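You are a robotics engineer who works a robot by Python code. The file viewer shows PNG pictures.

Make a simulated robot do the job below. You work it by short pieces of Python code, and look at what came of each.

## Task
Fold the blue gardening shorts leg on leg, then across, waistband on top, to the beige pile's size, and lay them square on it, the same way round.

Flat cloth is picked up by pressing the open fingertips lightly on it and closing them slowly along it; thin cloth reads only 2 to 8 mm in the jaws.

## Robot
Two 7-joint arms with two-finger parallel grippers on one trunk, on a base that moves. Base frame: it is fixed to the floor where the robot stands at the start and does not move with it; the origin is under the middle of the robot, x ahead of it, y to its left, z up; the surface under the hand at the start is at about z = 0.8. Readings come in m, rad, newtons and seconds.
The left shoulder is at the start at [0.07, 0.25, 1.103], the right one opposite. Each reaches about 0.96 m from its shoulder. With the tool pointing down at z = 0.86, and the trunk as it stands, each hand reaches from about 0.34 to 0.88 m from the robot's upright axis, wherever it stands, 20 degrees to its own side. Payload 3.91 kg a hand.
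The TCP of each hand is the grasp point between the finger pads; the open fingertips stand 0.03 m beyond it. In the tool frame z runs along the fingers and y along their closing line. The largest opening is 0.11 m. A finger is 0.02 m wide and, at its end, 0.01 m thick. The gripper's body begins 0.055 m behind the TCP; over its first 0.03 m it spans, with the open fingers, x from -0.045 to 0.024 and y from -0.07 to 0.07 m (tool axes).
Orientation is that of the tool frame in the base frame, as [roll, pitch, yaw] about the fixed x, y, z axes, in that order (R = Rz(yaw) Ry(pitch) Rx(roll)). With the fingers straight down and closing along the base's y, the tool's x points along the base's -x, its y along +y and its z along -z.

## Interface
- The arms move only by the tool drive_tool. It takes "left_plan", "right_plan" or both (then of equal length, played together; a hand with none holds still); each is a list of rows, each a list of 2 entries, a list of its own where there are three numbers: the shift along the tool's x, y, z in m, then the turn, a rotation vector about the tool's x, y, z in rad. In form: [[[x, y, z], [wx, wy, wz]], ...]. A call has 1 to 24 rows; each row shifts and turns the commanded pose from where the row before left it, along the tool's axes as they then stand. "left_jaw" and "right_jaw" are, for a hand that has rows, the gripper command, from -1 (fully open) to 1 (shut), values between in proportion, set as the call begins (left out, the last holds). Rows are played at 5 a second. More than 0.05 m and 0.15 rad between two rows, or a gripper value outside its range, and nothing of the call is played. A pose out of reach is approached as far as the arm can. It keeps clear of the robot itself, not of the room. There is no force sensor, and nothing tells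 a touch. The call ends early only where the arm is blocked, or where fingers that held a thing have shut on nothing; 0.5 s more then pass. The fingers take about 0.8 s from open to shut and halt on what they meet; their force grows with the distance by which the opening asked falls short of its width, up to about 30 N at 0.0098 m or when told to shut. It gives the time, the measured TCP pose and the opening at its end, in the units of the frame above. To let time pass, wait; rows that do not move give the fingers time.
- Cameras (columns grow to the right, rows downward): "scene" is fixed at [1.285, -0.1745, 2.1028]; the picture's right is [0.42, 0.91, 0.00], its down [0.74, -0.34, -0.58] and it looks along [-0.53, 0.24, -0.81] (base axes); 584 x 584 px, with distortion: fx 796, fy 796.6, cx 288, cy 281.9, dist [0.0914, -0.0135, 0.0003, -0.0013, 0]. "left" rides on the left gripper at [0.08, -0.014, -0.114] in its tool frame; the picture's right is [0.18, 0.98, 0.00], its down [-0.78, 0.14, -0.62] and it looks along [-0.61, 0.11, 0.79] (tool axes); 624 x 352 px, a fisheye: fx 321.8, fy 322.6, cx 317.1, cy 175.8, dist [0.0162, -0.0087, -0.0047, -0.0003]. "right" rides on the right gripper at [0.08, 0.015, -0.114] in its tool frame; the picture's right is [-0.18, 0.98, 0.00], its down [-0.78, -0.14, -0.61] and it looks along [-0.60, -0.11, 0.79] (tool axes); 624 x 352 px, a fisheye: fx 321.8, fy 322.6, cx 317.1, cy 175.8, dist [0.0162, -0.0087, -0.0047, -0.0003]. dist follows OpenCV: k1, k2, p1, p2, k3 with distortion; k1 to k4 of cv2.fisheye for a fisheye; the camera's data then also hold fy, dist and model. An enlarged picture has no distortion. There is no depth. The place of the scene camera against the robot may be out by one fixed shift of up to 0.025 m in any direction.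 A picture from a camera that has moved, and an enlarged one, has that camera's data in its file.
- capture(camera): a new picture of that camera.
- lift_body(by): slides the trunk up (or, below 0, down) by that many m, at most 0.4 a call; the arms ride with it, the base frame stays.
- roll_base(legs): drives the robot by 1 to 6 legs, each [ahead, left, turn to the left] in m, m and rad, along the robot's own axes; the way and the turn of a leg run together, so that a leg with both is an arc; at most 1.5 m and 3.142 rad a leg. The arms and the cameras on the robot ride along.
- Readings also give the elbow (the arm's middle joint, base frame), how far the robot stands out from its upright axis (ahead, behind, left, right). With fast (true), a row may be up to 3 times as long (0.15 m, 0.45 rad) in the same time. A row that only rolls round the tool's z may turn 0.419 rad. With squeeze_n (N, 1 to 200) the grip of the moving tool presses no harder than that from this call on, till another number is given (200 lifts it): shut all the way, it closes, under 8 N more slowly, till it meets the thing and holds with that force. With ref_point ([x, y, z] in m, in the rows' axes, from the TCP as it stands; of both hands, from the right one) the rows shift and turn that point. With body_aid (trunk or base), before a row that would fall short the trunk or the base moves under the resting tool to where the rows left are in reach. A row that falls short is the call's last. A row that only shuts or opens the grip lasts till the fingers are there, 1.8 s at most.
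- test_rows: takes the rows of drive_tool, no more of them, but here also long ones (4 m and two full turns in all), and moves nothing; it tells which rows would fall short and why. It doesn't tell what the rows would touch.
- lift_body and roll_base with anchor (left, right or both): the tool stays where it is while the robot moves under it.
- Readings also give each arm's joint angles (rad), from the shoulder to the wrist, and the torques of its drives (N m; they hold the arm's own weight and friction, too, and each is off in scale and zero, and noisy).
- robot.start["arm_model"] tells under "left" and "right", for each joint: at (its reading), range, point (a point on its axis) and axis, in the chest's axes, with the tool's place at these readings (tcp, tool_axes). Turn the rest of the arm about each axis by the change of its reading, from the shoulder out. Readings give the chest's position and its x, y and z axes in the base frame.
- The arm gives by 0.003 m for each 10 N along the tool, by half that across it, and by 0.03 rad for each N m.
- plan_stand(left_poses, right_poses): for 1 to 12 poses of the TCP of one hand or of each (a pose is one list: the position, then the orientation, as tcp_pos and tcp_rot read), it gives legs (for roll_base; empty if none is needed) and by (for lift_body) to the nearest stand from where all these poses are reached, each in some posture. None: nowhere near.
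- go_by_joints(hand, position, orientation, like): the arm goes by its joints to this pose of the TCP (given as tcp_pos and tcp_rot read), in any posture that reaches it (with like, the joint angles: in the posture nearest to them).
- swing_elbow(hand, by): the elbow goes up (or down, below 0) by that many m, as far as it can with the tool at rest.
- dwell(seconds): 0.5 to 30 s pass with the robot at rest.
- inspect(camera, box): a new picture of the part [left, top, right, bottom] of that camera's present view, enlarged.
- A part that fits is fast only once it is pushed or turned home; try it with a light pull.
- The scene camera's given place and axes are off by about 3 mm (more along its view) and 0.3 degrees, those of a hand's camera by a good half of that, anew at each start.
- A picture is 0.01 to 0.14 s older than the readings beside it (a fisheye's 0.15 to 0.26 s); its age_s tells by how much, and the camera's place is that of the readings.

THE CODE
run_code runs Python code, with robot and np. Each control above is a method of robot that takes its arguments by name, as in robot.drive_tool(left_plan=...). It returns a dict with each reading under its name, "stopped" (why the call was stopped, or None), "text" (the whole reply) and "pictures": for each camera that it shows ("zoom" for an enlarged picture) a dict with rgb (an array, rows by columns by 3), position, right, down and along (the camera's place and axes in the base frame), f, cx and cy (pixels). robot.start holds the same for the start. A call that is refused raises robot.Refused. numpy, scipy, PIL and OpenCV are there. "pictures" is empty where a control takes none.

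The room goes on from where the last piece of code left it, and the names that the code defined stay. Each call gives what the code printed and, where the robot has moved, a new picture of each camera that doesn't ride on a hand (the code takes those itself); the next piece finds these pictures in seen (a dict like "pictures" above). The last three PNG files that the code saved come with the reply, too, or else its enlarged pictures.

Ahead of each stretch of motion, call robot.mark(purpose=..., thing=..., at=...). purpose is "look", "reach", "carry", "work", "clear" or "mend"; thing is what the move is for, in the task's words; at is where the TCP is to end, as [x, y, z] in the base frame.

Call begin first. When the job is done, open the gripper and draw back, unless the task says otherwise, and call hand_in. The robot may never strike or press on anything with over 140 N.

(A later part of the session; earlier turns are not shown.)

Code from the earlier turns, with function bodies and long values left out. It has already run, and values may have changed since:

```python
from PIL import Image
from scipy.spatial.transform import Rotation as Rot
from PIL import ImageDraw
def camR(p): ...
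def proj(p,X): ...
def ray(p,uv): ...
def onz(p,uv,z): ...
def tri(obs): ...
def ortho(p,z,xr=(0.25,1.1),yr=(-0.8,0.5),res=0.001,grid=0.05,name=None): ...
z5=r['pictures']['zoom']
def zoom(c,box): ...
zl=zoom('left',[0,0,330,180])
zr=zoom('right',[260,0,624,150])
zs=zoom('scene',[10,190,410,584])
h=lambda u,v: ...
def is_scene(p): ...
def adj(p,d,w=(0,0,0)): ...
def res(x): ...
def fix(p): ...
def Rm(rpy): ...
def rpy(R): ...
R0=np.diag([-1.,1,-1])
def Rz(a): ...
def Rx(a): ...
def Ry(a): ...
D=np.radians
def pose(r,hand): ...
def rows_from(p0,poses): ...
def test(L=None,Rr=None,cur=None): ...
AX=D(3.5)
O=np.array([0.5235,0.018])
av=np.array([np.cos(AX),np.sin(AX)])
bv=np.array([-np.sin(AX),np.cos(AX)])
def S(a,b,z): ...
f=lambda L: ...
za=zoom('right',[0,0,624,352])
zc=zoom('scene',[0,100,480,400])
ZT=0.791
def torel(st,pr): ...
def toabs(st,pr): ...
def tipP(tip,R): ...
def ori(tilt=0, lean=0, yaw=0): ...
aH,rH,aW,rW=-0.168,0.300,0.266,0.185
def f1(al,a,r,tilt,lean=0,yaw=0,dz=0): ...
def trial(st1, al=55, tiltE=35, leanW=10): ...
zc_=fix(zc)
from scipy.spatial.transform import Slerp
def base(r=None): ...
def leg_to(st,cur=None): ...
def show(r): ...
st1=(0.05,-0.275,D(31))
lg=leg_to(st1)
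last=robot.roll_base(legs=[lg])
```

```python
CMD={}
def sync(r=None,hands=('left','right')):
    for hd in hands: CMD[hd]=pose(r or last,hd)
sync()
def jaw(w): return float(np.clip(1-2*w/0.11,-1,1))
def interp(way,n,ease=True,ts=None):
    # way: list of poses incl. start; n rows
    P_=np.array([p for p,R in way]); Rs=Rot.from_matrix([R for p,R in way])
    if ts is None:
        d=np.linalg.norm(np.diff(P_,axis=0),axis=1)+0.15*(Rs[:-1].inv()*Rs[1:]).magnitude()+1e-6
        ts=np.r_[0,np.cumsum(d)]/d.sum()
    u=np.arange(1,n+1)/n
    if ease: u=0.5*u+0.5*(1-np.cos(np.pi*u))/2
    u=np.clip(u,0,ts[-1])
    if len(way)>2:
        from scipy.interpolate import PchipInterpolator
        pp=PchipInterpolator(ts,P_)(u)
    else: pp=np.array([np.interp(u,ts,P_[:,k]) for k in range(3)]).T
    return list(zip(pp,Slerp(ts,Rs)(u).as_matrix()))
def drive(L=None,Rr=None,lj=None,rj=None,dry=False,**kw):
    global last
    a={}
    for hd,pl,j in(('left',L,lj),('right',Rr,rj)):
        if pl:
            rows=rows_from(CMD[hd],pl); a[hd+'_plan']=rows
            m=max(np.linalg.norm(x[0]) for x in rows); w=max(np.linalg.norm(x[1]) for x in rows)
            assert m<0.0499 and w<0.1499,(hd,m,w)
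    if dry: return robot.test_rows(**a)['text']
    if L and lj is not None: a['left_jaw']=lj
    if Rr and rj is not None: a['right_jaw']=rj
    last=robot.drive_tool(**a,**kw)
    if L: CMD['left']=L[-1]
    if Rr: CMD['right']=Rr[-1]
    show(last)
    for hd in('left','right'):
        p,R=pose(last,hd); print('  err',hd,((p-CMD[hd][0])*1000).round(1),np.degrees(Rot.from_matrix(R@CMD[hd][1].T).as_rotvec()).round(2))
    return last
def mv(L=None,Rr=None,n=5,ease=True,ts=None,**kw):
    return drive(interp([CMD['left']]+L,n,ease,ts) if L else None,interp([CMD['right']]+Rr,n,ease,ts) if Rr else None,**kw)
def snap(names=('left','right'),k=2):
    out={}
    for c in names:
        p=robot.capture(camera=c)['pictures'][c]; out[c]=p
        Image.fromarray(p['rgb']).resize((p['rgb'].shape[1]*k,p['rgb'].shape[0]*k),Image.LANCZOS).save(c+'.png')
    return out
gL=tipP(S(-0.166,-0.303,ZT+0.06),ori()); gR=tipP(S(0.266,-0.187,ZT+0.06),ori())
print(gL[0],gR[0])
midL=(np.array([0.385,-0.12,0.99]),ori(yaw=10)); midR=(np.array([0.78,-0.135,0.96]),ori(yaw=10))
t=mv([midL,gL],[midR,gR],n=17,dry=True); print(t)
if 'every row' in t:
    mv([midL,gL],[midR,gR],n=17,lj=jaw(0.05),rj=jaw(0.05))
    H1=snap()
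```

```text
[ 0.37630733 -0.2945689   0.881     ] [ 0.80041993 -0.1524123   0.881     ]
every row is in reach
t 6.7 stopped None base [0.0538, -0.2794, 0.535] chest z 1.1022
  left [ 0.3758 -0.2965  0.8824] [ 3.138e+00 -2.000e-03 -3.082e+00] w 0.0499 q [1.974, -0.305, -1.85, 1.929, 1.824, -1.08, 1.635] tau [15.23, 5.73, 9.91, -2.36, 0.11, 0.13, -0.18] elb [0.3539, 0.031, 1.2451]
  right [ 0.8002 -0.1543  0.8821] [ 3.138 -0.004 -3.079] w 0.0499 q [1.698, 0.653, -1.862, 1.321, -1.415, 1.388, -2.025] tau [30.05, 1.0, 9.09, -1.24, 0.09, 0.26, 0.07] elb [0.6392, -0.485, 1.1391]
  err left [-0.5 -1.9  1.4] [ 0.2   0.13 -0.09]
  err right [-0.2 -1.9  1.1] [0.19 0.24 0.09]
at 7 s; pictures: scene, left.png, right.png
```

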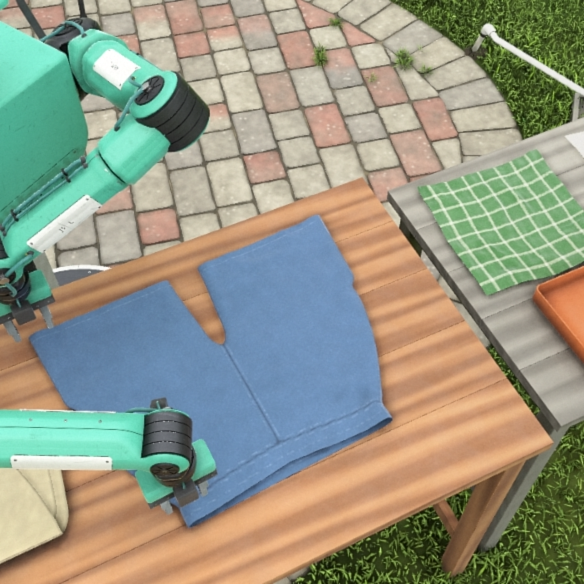

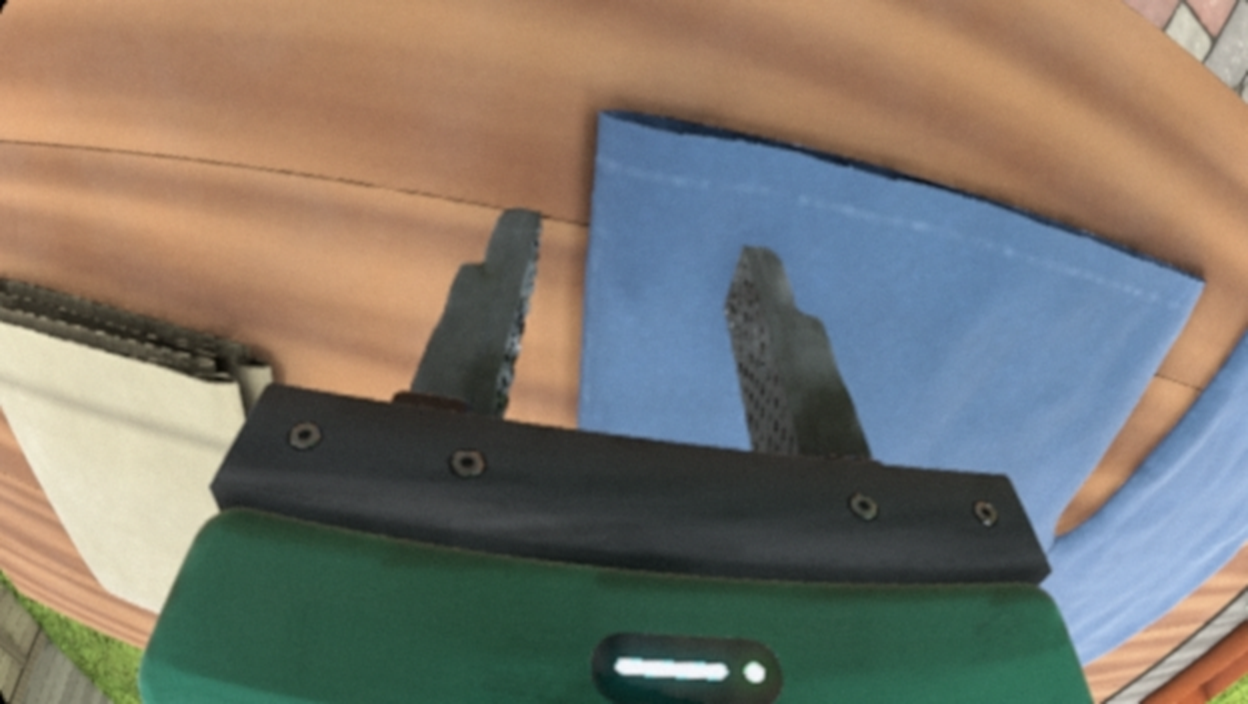

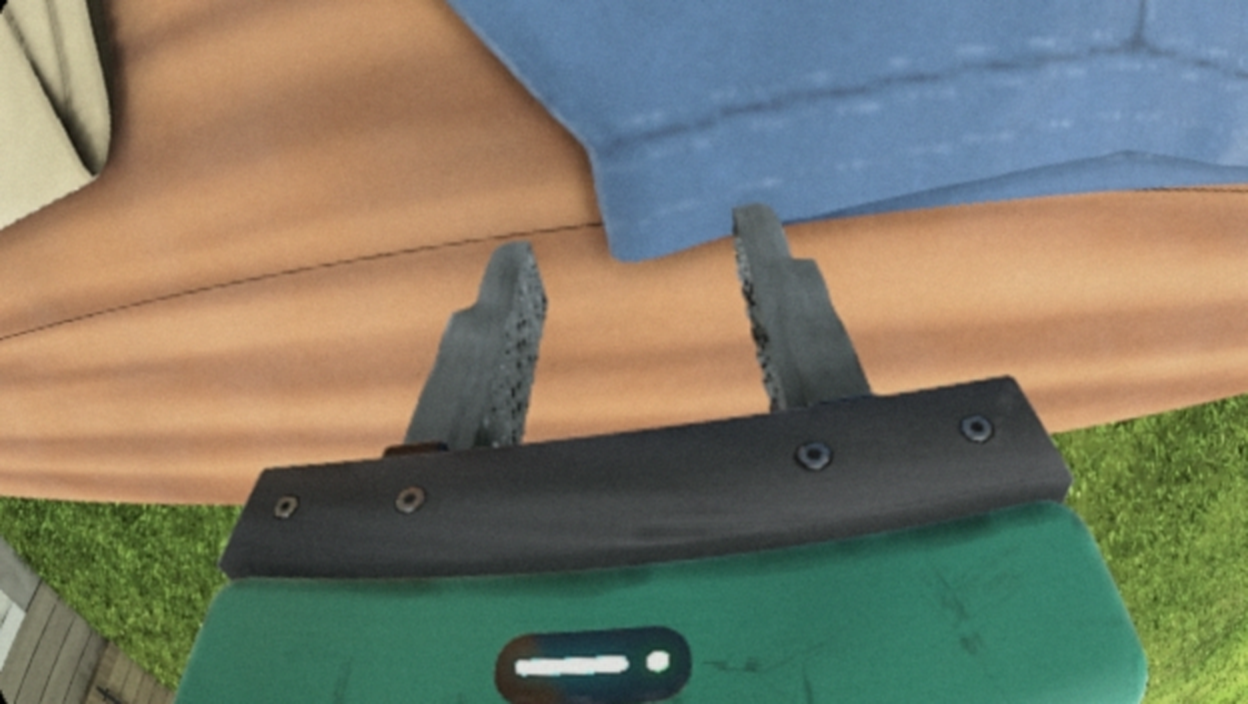

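```python
zL=zoom('left',[150,20,450,220]); zR=zoom('right',[150,0,450,200])
def orth2(p,z,xr,yr,res,marks=(),name='a.png',grid=0.02):
    im=ortho(p,z,xr=xr,yr=yr,res=res,grid=grid); d=ImageDraw.Draw(im)
    for m in marks:
        c=(yr[1]-m[1])/res; r=(xr[1]-m[0])/res; d.ellipse([c-4,r-4,c+4,r+4],outline=(255,0,0),width=2)
    im.save(name); return im
def tips(hd,w=None):
    p,R=pose(last,hd); w=w or last[hd+'_gripper_width']
    return [p+R@np.array([0,s*w/2,0.03]) for s in(-1,1)]
orth2(H1['left'],ZT+0.002,(0.28,0.56),(-0.65,0.05),0.0005,tips('left'),'a.png')
orth2(H1['right'],ZT+0.002,(0.72,0.98),(-0.45,0.1),0.0005,tips('right'),'b.png')
Image.fromarray(zL['rgb']).resize((1248,1248),Image.LANCZOS).save('c.png')
print('hem outer',tri([(H1['left'],h(600,111)),(fix(zs),h(52,440))]))
print('hem inner',tri([(H1['left'],h(1204,281)),(fix(zs),h(456,277))]),tri([(H1['left'],h(1204,281)),(zl,h(519,220))]))
print('mid',tri([(H1['right'],h(1140,44)),(zl,h(864,1129))]),tri([(H1['right'],h(1140,44)),(zr,h(526,728))]))
print('pile',tri([(H1['right'],h(100,175)),(z5,h(1122,897))]),tri([(H1['right'],h(100,175)),(zl,h(330,1056))]))
# fingertip check in tool frame
for hd,uvs in(('left',[h(541,211),h(743,246)]),('right',[h(529,243),h(734,207)])):
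    p,R=pose(last,hd); o=R.T@(H1[hd]['position']-p); v=ray(H1[hd],uvs)@R
    print(hd,(o+v*((0.03-o[2])/v[:,2:3])).round(4))
```

```text
hem outer (array([ 0.35531073, -0.31210856,  0.80446779]), [0.0008, 0.0008])
hem inner (array([ 0.34037313, -0.02761066,  0.80137882]), [0.0002, 0.0002]) (array([ 0.3384243 , -0.02405427,  0.79982877]), [0.0023, 0.0023])
mid (array([0.7528558 , 0.03040719, 0.80349099]), [0.0011, 0.0011]) (array([0.75453071, 0.03376112, 0.80083638]), [0.0003, 0.0003])
pile (array([ 0.75375391, -0.3514407 ,  0.81427039]), [0.0002, 0.0002]) (array([ 0.75532031, -0.36729393,  0.80168327]), [0.0014, 0.0014])
left [[ 0.0083 -0.0242  0.03  ]
 [ 0.0077  0.0272  0.03  ]]
right [[ 0.008  -0.0259  0.03  ]
 [ 0.0088  0.0265  0.03  ]]
at 7 s; pictures: a.png, b.png, c.png
```

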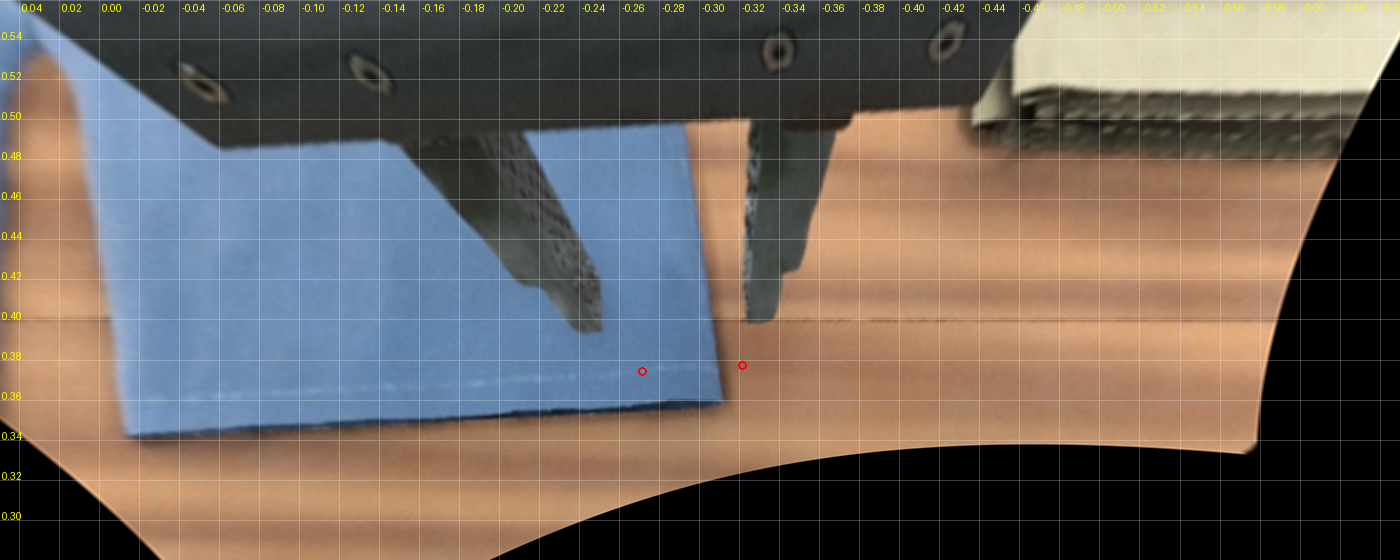

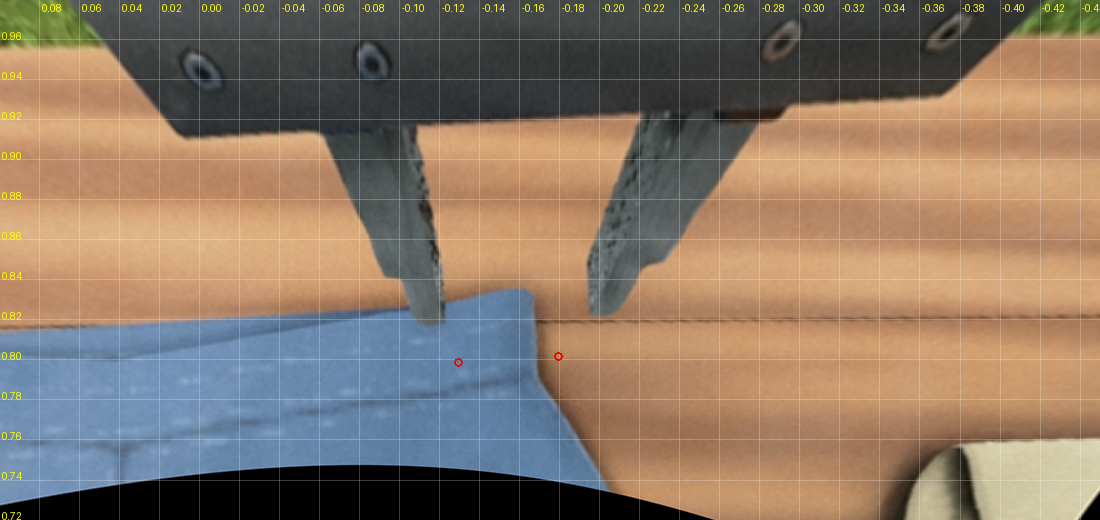

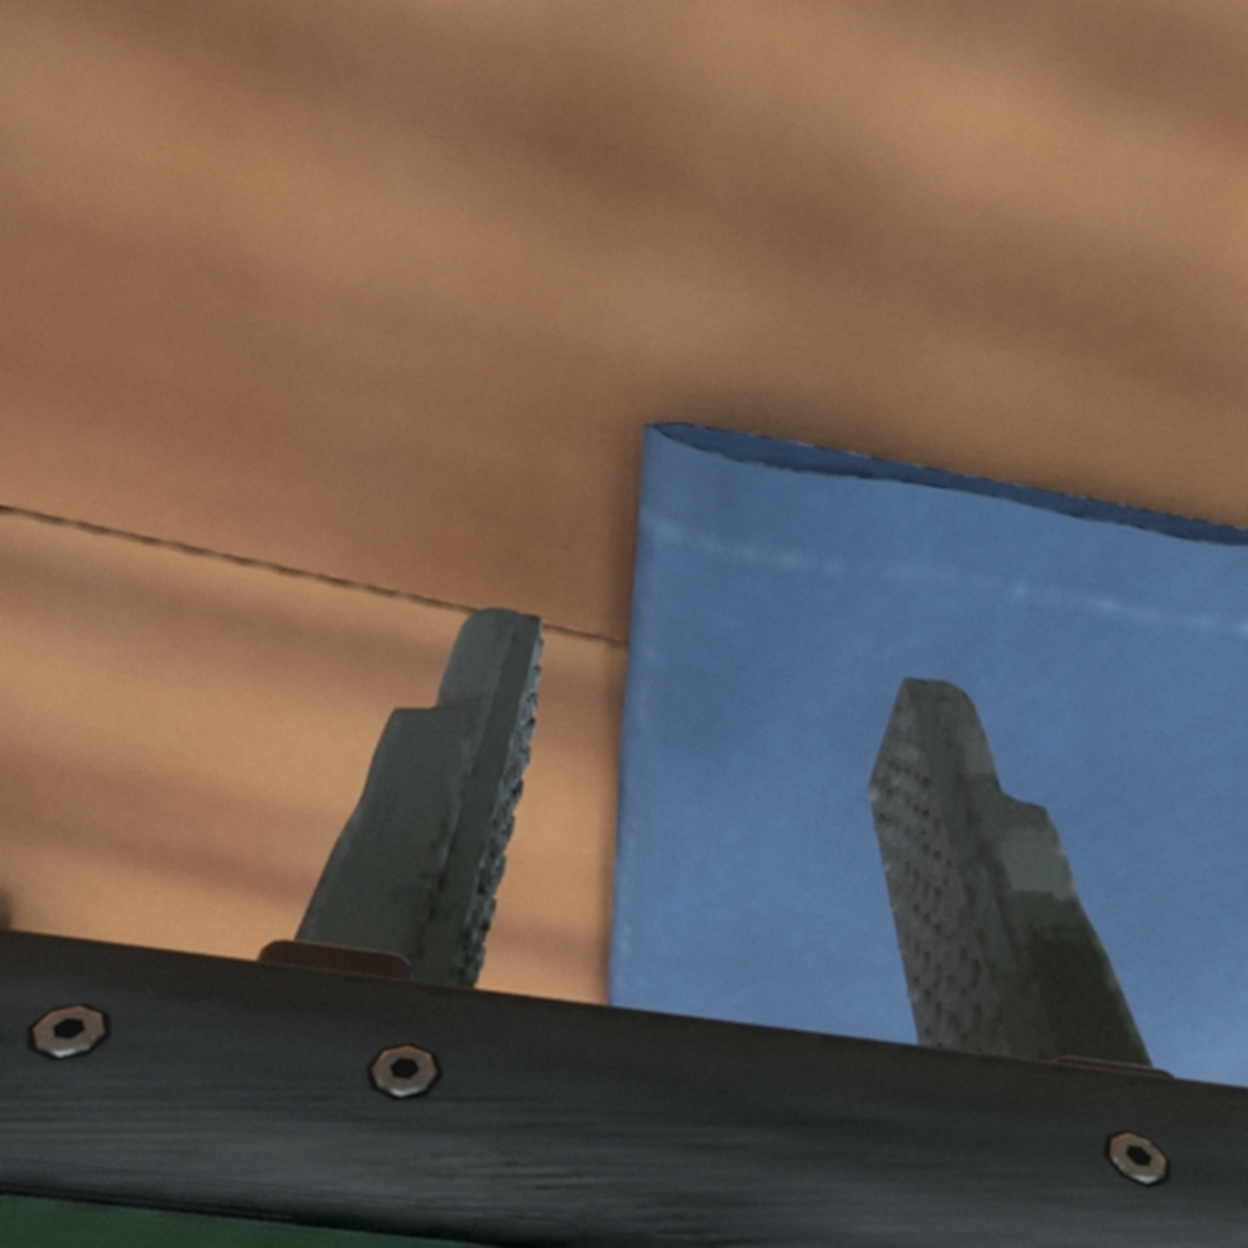

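```python
pL=np.array([0.380,-0.2935,0.829]); pR=np.array([0.8025,-0.1515,0.829])
mv([(pL,ori())],[(pR,ori())],n=5)
def dz(dl,dr,n=1,**kw):
    return mv([(CMD['left'][0]+[0,0,dl],CMD['left'][1])] if dl is not None else None,[(CMD['right'][0]+[0,0,dr],CMD['right'][1])] if dr is not None else None,n=n,**kw)
dz(-0.004,-0.004)
zL=zoom('left',[200,40,440,200]); zR=zoom('right',[200,20,440,180])
Image.fromarray(np.hstack([zL['rgb'],zR['rgb']])).save('a.png')
```

```text
t 8.2 stopped None base [0.0538, -0.2794, 0.535] chest z 1.1033
  left [ 0.3789 -0.2958  0.8326] [ 3.136e+00 -2.000e-03 -3.080e+00] w 0.0497 q [1.824, -0.323, -1.915, 1.901, 1.677, -1.103, 1.677] tau [14.89, 2.88, 6.83, -1.06, -0.03, 0.52, -0.21] elb [0.3699, 0.0339, 1.1911]
  right [ 0.8028 -0.153   0.8305] [ 3.138 -0.004 -3.079] w 0.0499 q [1.621, 0.634, -1.878, 1.285, -1.449, 1.314, -2.035] tau [29.74, 0.88, 8.69, -0.84, 0.02, 0.19, 0.12] elb [0.6409, -0.4772, 1.114]
  err left [-1.1 -2.3  3.6] [0.31 0.13 0.03]
  err right [ 0.3 -1.5  1.5] [0.19 0.24 0.09]
t 8.7 stopped None base [0.0538, -0.2794, 0.535] chest z 1.1034
  left [ 0.3788 -0.2962  0.8321] [ 3.129e+00 -2.000e-03 -3.081e+00] w 0.0499 q [1.824, -0.326, -1.916, 1.895, 1.679, -1.108, 1.676] tau [12.65, 1.71, 4.91, -0.48, 0.03, 0.67, -0.22] elb [0.37, 0.032, 1.1911]
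  right [ 0.8025 -0.1528  0.8288] [ 3.135e+00 -3.000e-03 -3.079e+00] w 0.0497 q [1.616, 0.632, -1.876, 1.281, -1.45, 1.309, -2.039] tau [26.52, 1.43, 7.16, -0.64, 0.09, 0.06, 0.1] elb [0.641, -0.476, 1.1131]
  err left [-1.2 -2.7  7.1] [ 0.71  0.16 -0.03]
  err right [ 0.  -1.3  3.8] [0.37 0.19 0.09]
at 9 s; pictures: scene, a.png
```

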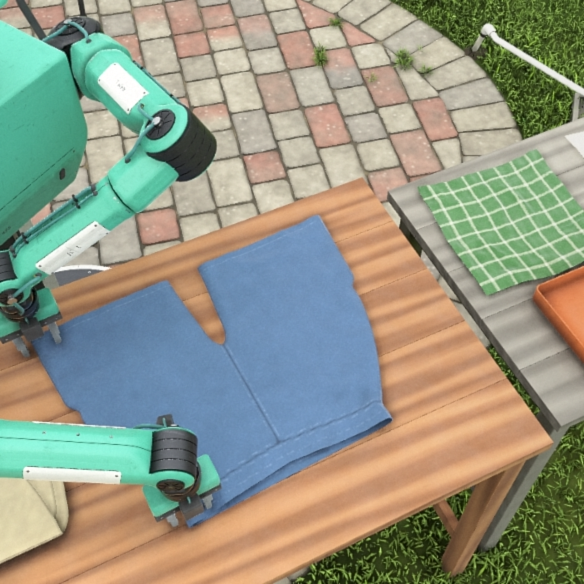

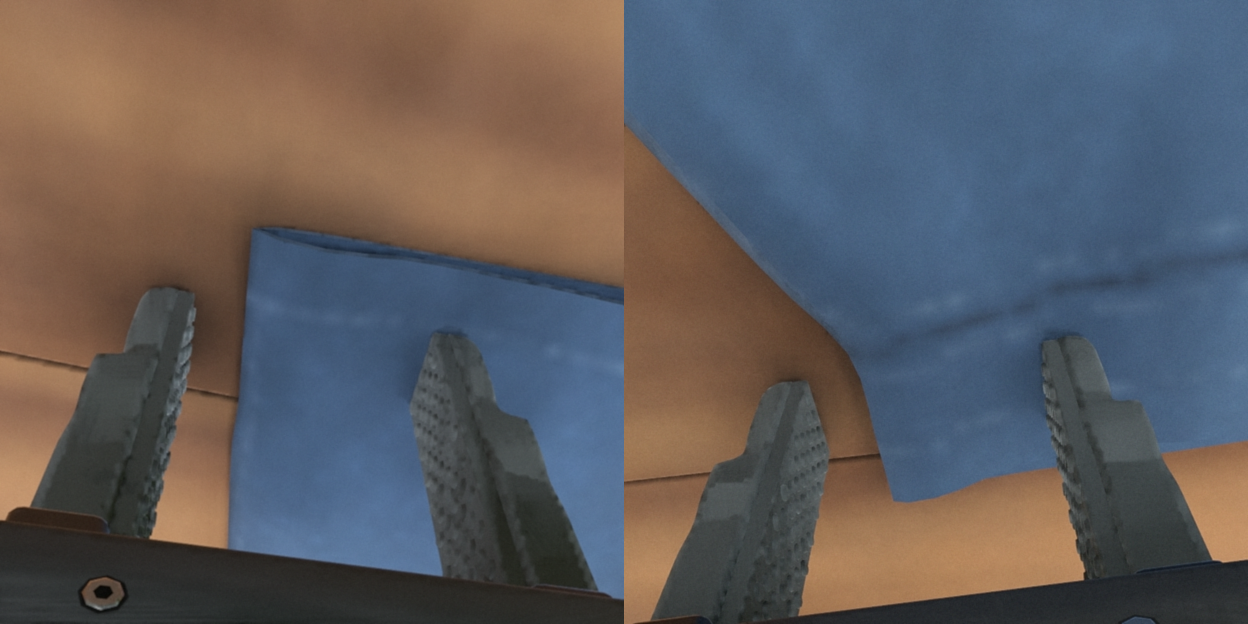

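```python
def pin(Pin,w,R,s=1): return (np.array(Pin)-R@np.array([0,s*w/2,0.03]),R)
PinL=CMD['left'][0]+CMD['left'][1]@np.array([0,0.025,0.03])+[0,0,0.004]
PinR=CMD['right'][0]+CMD['right'][1]@np.array([0,0.025,0.03])+[0,0,0.0005]
def hz(name='a.png',bl=[200,40,440,200],br=[200,20,440,180]):
    zL=zoom('left',bl); zR=zoom('right',br)
    Image.fromarray(np.hstack([zL['rgb'],zR['rgb']])).save(name); return zL,zR
R5=ori(-5)
mv([pin(PinL,0.028,R5)],[pin(PinR,0.028,R5)],n=3,ease=False,lj=jaw(0.028),rj=jaw(0.028),squeeze_n=6)
hz();
```

```text
t 9.8 stopped None base [0.0538, -0.2796, 0.535] chest z 1.1035
  left [ 0.3786 -0.2909  0.8326] [ 3.075  0.    -3.079] w 0.0434 q [1.785, -0.321, -1.894, 1.89, 1.658, -1.203, 1.682] tau [14.85, 4.89, 3.89, 0.22, 0.27, -1.96, -0.17] elb [0.373, 0.0351, 1.1769]
  right [ 0.8029 -0.1469  0.8283] [ 3.060e+00 -3.000e-03 -3.081e+00] w 0.0364 q [1.6, 0.651, -1.85, 1.293, -1.436, 1.253, -2.047] tau [26.42, 0.24, 7.93, 0.57, 0.36, -0.97, 0.17] elb [0.6411, -0.484, 1.1081]
  err left [-0.9 -5.8  4.9] [-1.18 -0.07  0.09]
  err right [ 0.9 -3.8  4.1] [-0.33  0.15 -0.03]
at 10 s; pictures: scene, a.png
```

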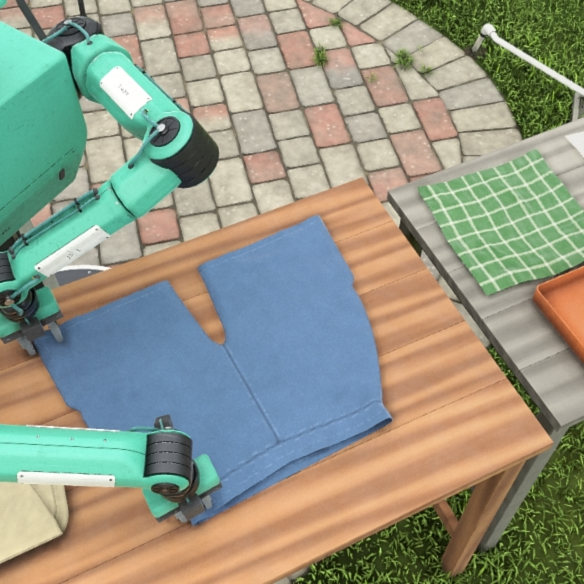

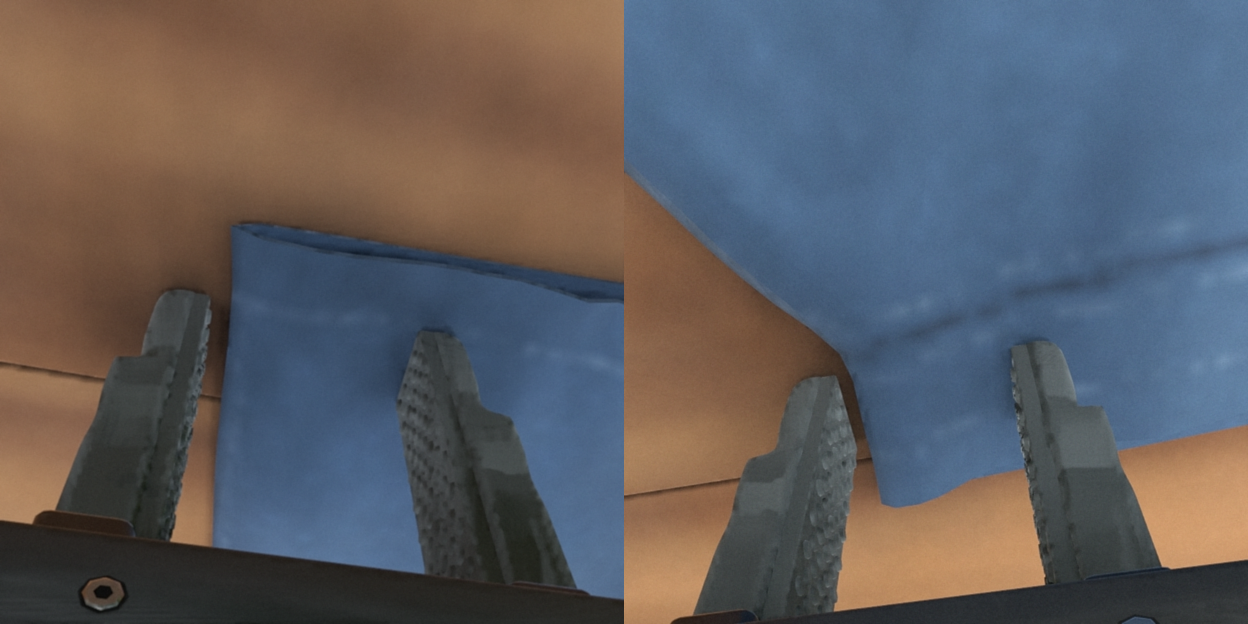

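```python
PinL=PinL+[0,0,0.0025]; PinR=PinR+[0,0,0.002]
mv([pin(PinL,0.022,R5)],[pin(PinR,0.022,R5)],n=2,ease=False,lj=jaw(0.022),rj=jaw(0.022),squeeze_n=25)
hz();
```

```text
t 12.1 stopped stopped in row 2 (left hand): the held thing left the tool; the commanded pose is now the measured one base [0.0538, -0.2793, 0.535] chest z 1.1033
  left [ 0.3785 -0.2842  0.8322] [ 3.055e+00  2.000e-03 -3.079e+00] w 0.02 q [1.792, -0.323, -1.899, 1.894, 1.662, -1.218, 1.682] tau [15.73, 1.12, 8.93, -0.38, 0.23, 0.19, -0.19] elb [0.3721, 0.035, 1.18]
  right [ 0.8016 -0.1417  0.8283] [ 3.054e+00 -2.000e-03 -3.079e+00] w 0.022 q [1.6, 0.649, -1.847, 1.297, -1.438, 1.25, -2.042] tau [29.88, 1.79, 8.82, -0.1, 0.0, -0.01, 0.16] elb [0.6409, -0.483, 1.108]
  err left [-0.8 -2.1  1.8] [-0.03 -0.12  0.09]
  err right [-0.2 -1.6  1.9] [0.01 0.12 0.09]
at 12 s; pictures: scene, a.png
```

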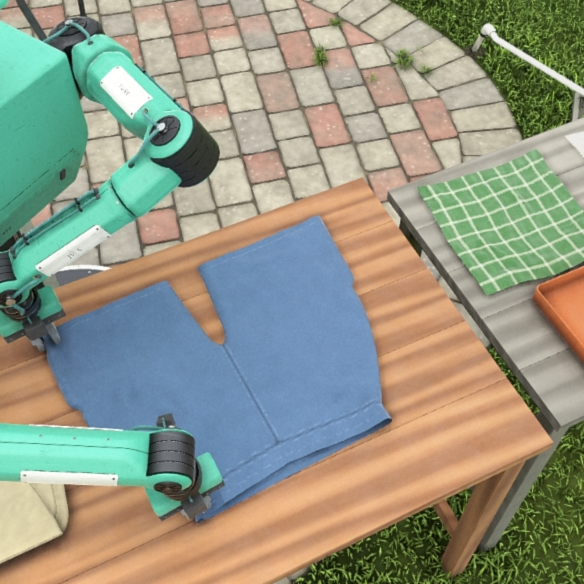

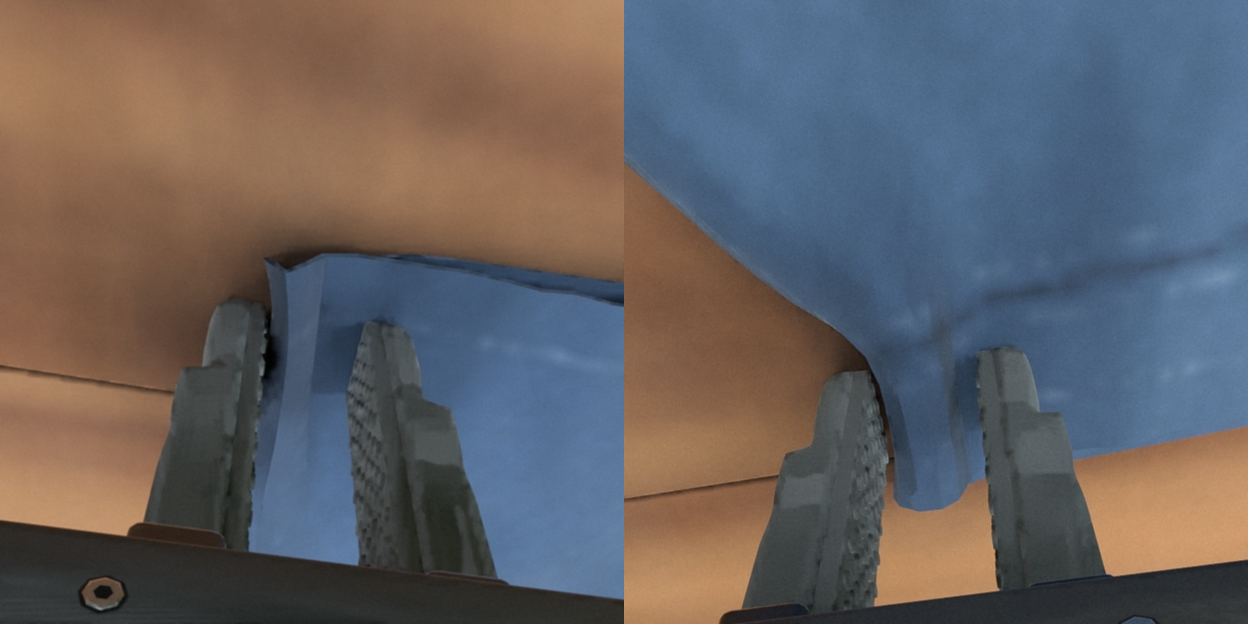

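```python
sync()
def sh(hd,d,R=None): return (CMD[hd][0]+np.array(d),CMD[hd][1] if R is None else R)
mv([sh('left',[0,0.005,-0.0005])],[sh('right',[0,0.005,-0.0005])],n=3,ease=False,lj=1,rj=1,squeeze_n=25)
hz();
```

```text
t 13.2 stopped None base [0.0538, -0.2794, 0.535] chest z 1.1033
  left [ 0.3789 -0.2798  0.8326] [ 3.051  0.    -3.079] w 0.0025 q [1.794, -0.312, -1.901, 1.899, 1.662, -1.218, 1.679] tau [15.73, 2.95, 8.9, 0.2, 0.22, -0.02, -0.34] elb [0.3719, 0.0381, 1.1798]
  right [ 0.8015 -0.1374  0.8293] [ 3.056  0.    -3.077] w 0.0045 q [1.599, 0.637, -1.845, 1.286, -1.438, 1.253, -2.042] tau [28.49, 1.31, 8.45, -0.93, -0.03, -0.08, 0.09] elb [0.6411, -0.4781, 1.108]
  err left [ 0.4 -0.6  0.9] [0.22 0.13 0.  ]
  err right [-0.1 -0.7  1.5] [-0.11 -0.12  0.11]
at 13 s; pictures: scene, a.png
```

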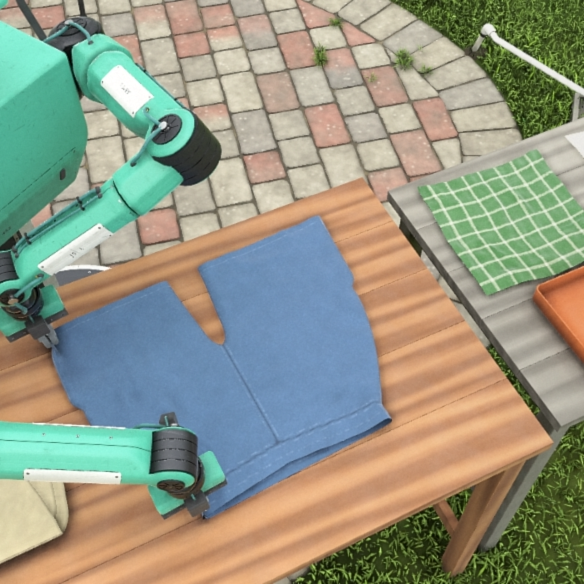

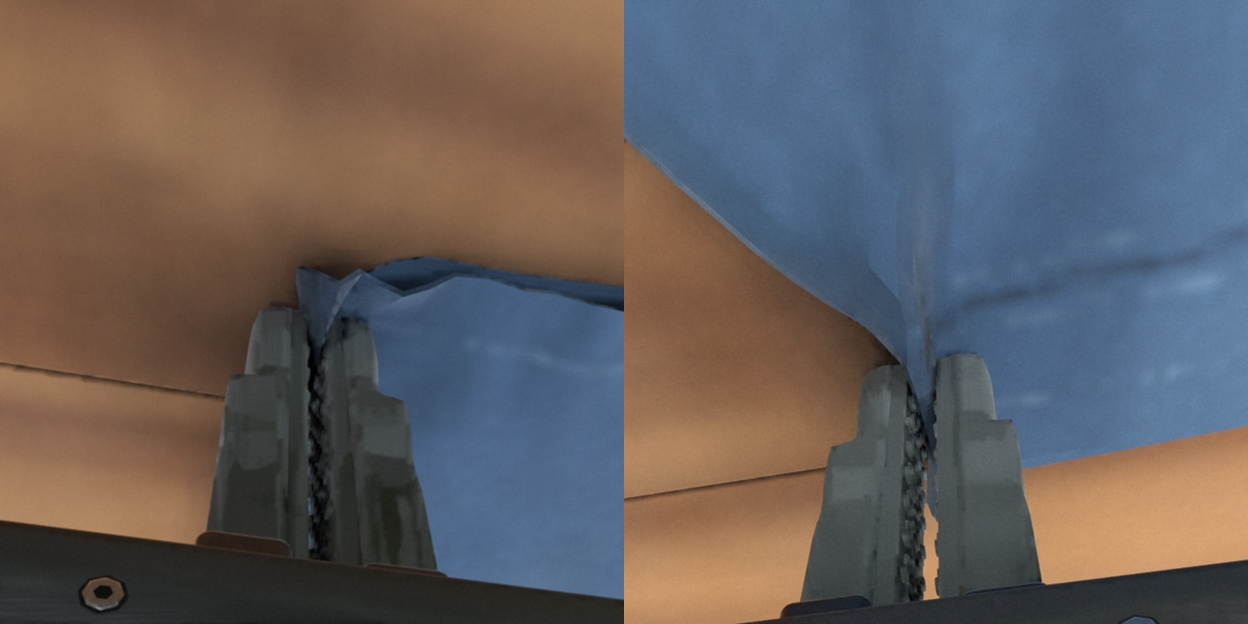

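```python
def ab(p): d=np.array(p)[:2]-O; return np.array([d@av,d@bv])
def tip(hd,meas=False):
    p,R=pose(last,hd) if meas else CMD[hd]; return p+0.03*R[:,2]
print(ab(tip('left')),ab(tip('right')))
aH,rH=ab(tip('left'))[0],0.279; aW,rW=ab(tip('right'))[0],0.163
zH,zW=0.8025,0.799
def arc(al,a,r,z0,R,k=1.0): return tipP(S(a,-r*np.cos(D(al)),z0+k*r*np.sin(D(al))),R)
AL=55
als=[12,25,40,55]
Lw=[arc(x,aH,rH,zH,ori(-5,0,8.8*x/55),0.97) for x in als]; Rw=[arc(x,aW,rW,zW,ori(-5,0,8.8*x/55),0.97) for x in als]
ts=np.array([0]+als)/55
t=mv(Lw,Rw,n=10,ts=ts,dry=True); print(t)
robot.mark(purpose='work',thing='blue gardening shorts, fold leg on leg',at=list(map(float,S(aH,rH,0.84))))
if 'every row' in t:
    mv(Lw,Rw,n=10,ts=ts)
    hz('a.png',[100,0,540,300],[100,0,540,300]); z=zoom('scene',[0,190,400,560]); Image.fromarray(z['rgb']).resize((1168,1168),Image.LANCZOS).save('b.png')
```

```text
[-0.1628173 -0.285199 ] [ 0.26807336 -0.16876472]
every row is in reach
t 15.9 stopped None base [0.0538, -0.2794, 0.535] chest z 1.1032
  left [ 0.371  -0.1547  1.0543] [ 3.054e+00 -2.000e-03 -2.927e+00] w 0.0025 q [2.047, 0.136, -1.548, 2.049, 2.028, -1.522, 1.564] tau [17.31, 1.33, 8.71, -3.67, 0.19, 0.14, -0.13] elb [0.2709, 0.1819, 1.2872]
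  right [ 0.7971 -0.0615  0.9587] [ 3.054e+00 -2.000e-03 -2.927e+00] w 0.0043 q [1.735, 0.469, -1.751, 1.121, -1.346, 1.468, -2.185] tau [32.59, 1.68, 8.55, -1.36, -0.03, 0.09, 0.03] elb [0.6351, -0.4131, 1.1599]
  err left [-0.3 -0.5  0.2] [-0.01  0.12 -0.  ]
  err right [-0.2  0.   0.3] [-0.01  0.12 -0.  ]
at 16 s; pictures: scene, a.png, b.png
```

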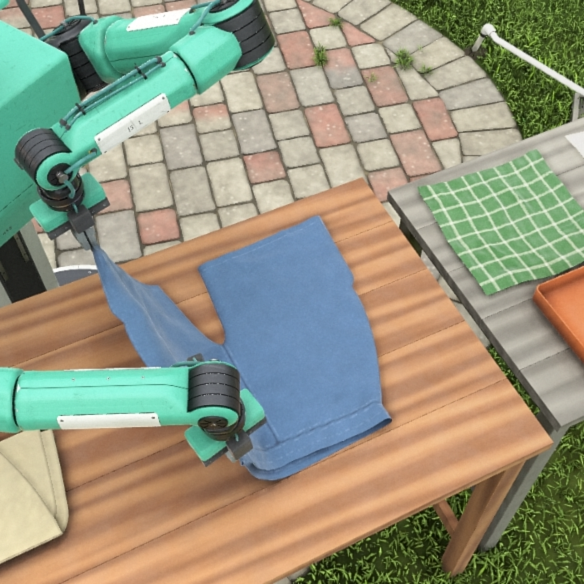

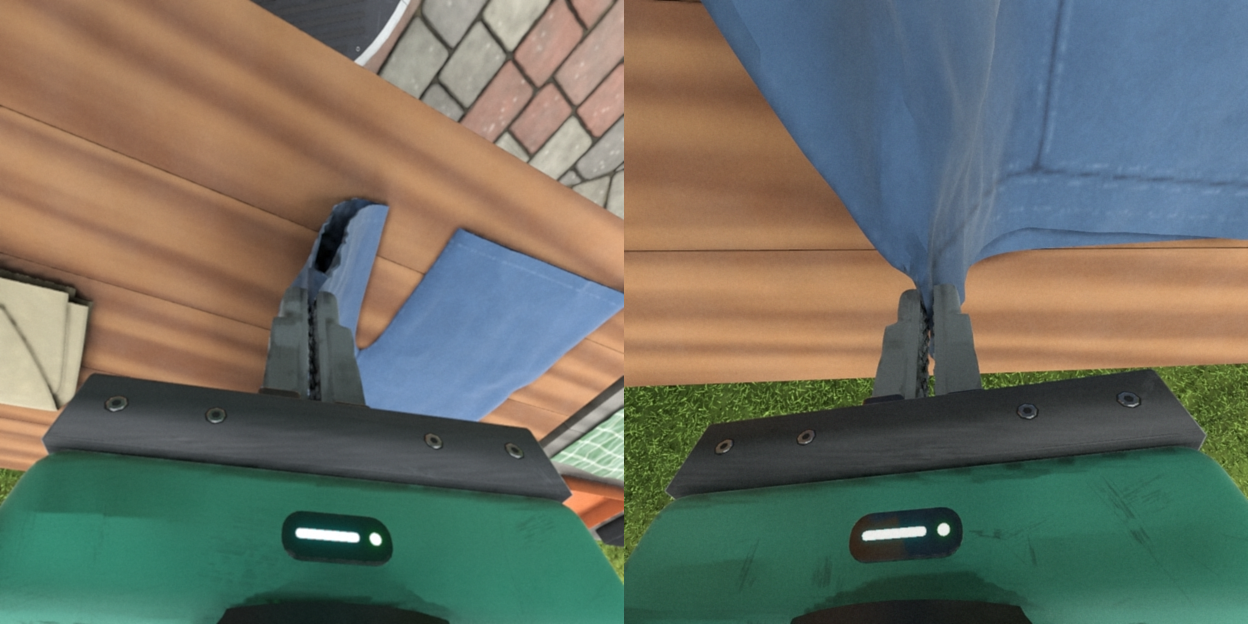

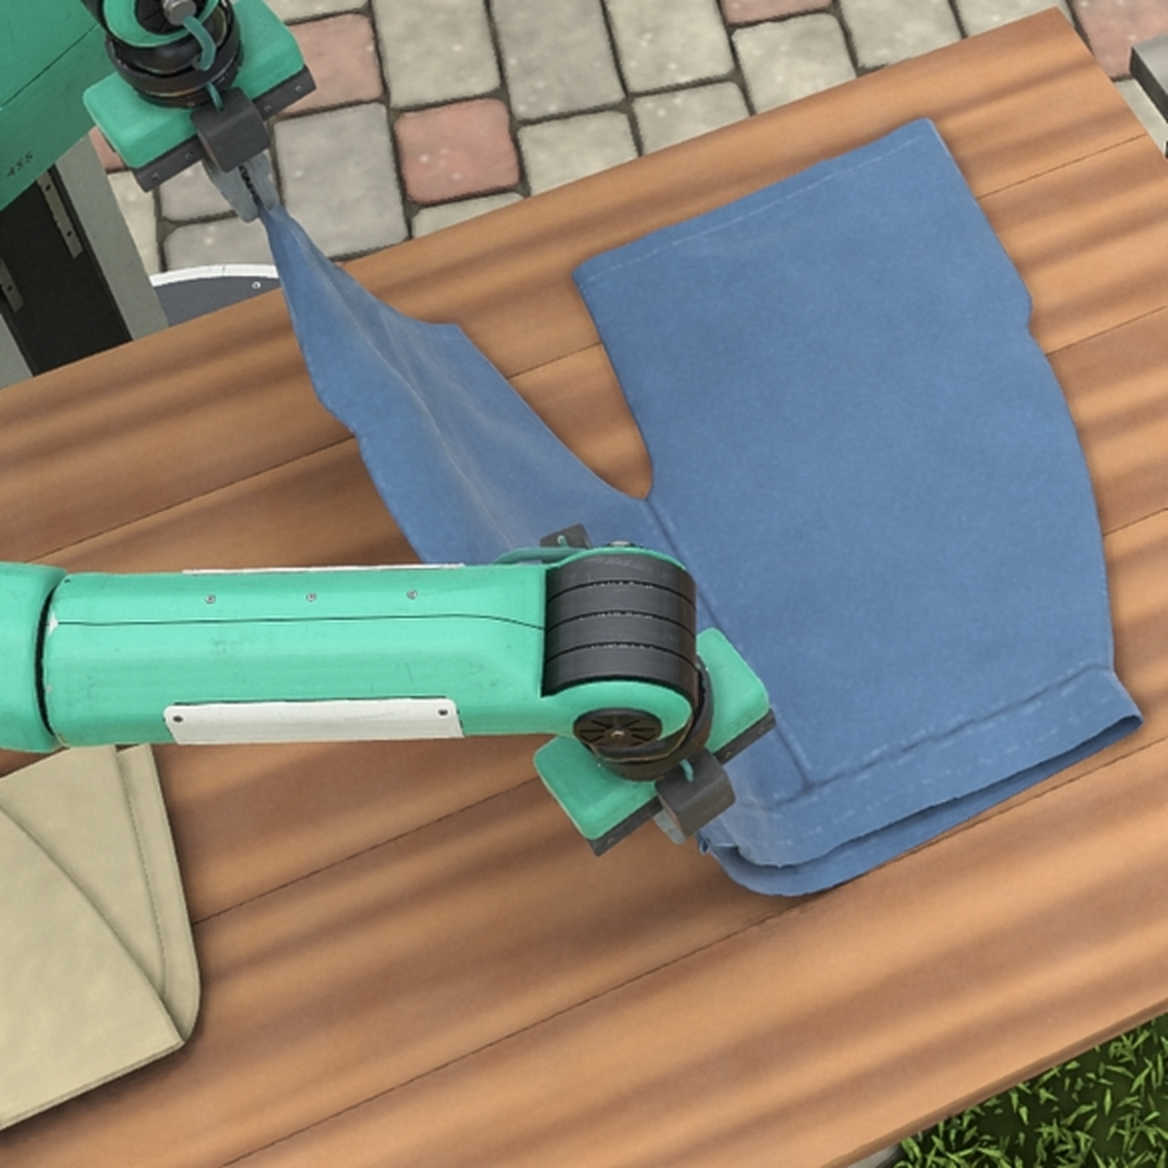

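```python
zr2=zoom('right',[0,0,624,200]); zl2=zoom('left',[200,40,440,220]); zs2=zoom('scene',[40,210,280,450])
for n,z in [('a',zr2),('b',zl2),('c',zs2)]:
    Image.fromarray(z['rgb']).resize((z['rgb'].shape[1]*2,z['rgb'].shape[0]*2),Image.LANCZOS).save(n+'.png')
```

```text
at 16 s; pictures: a.png, b.png, c.png
```

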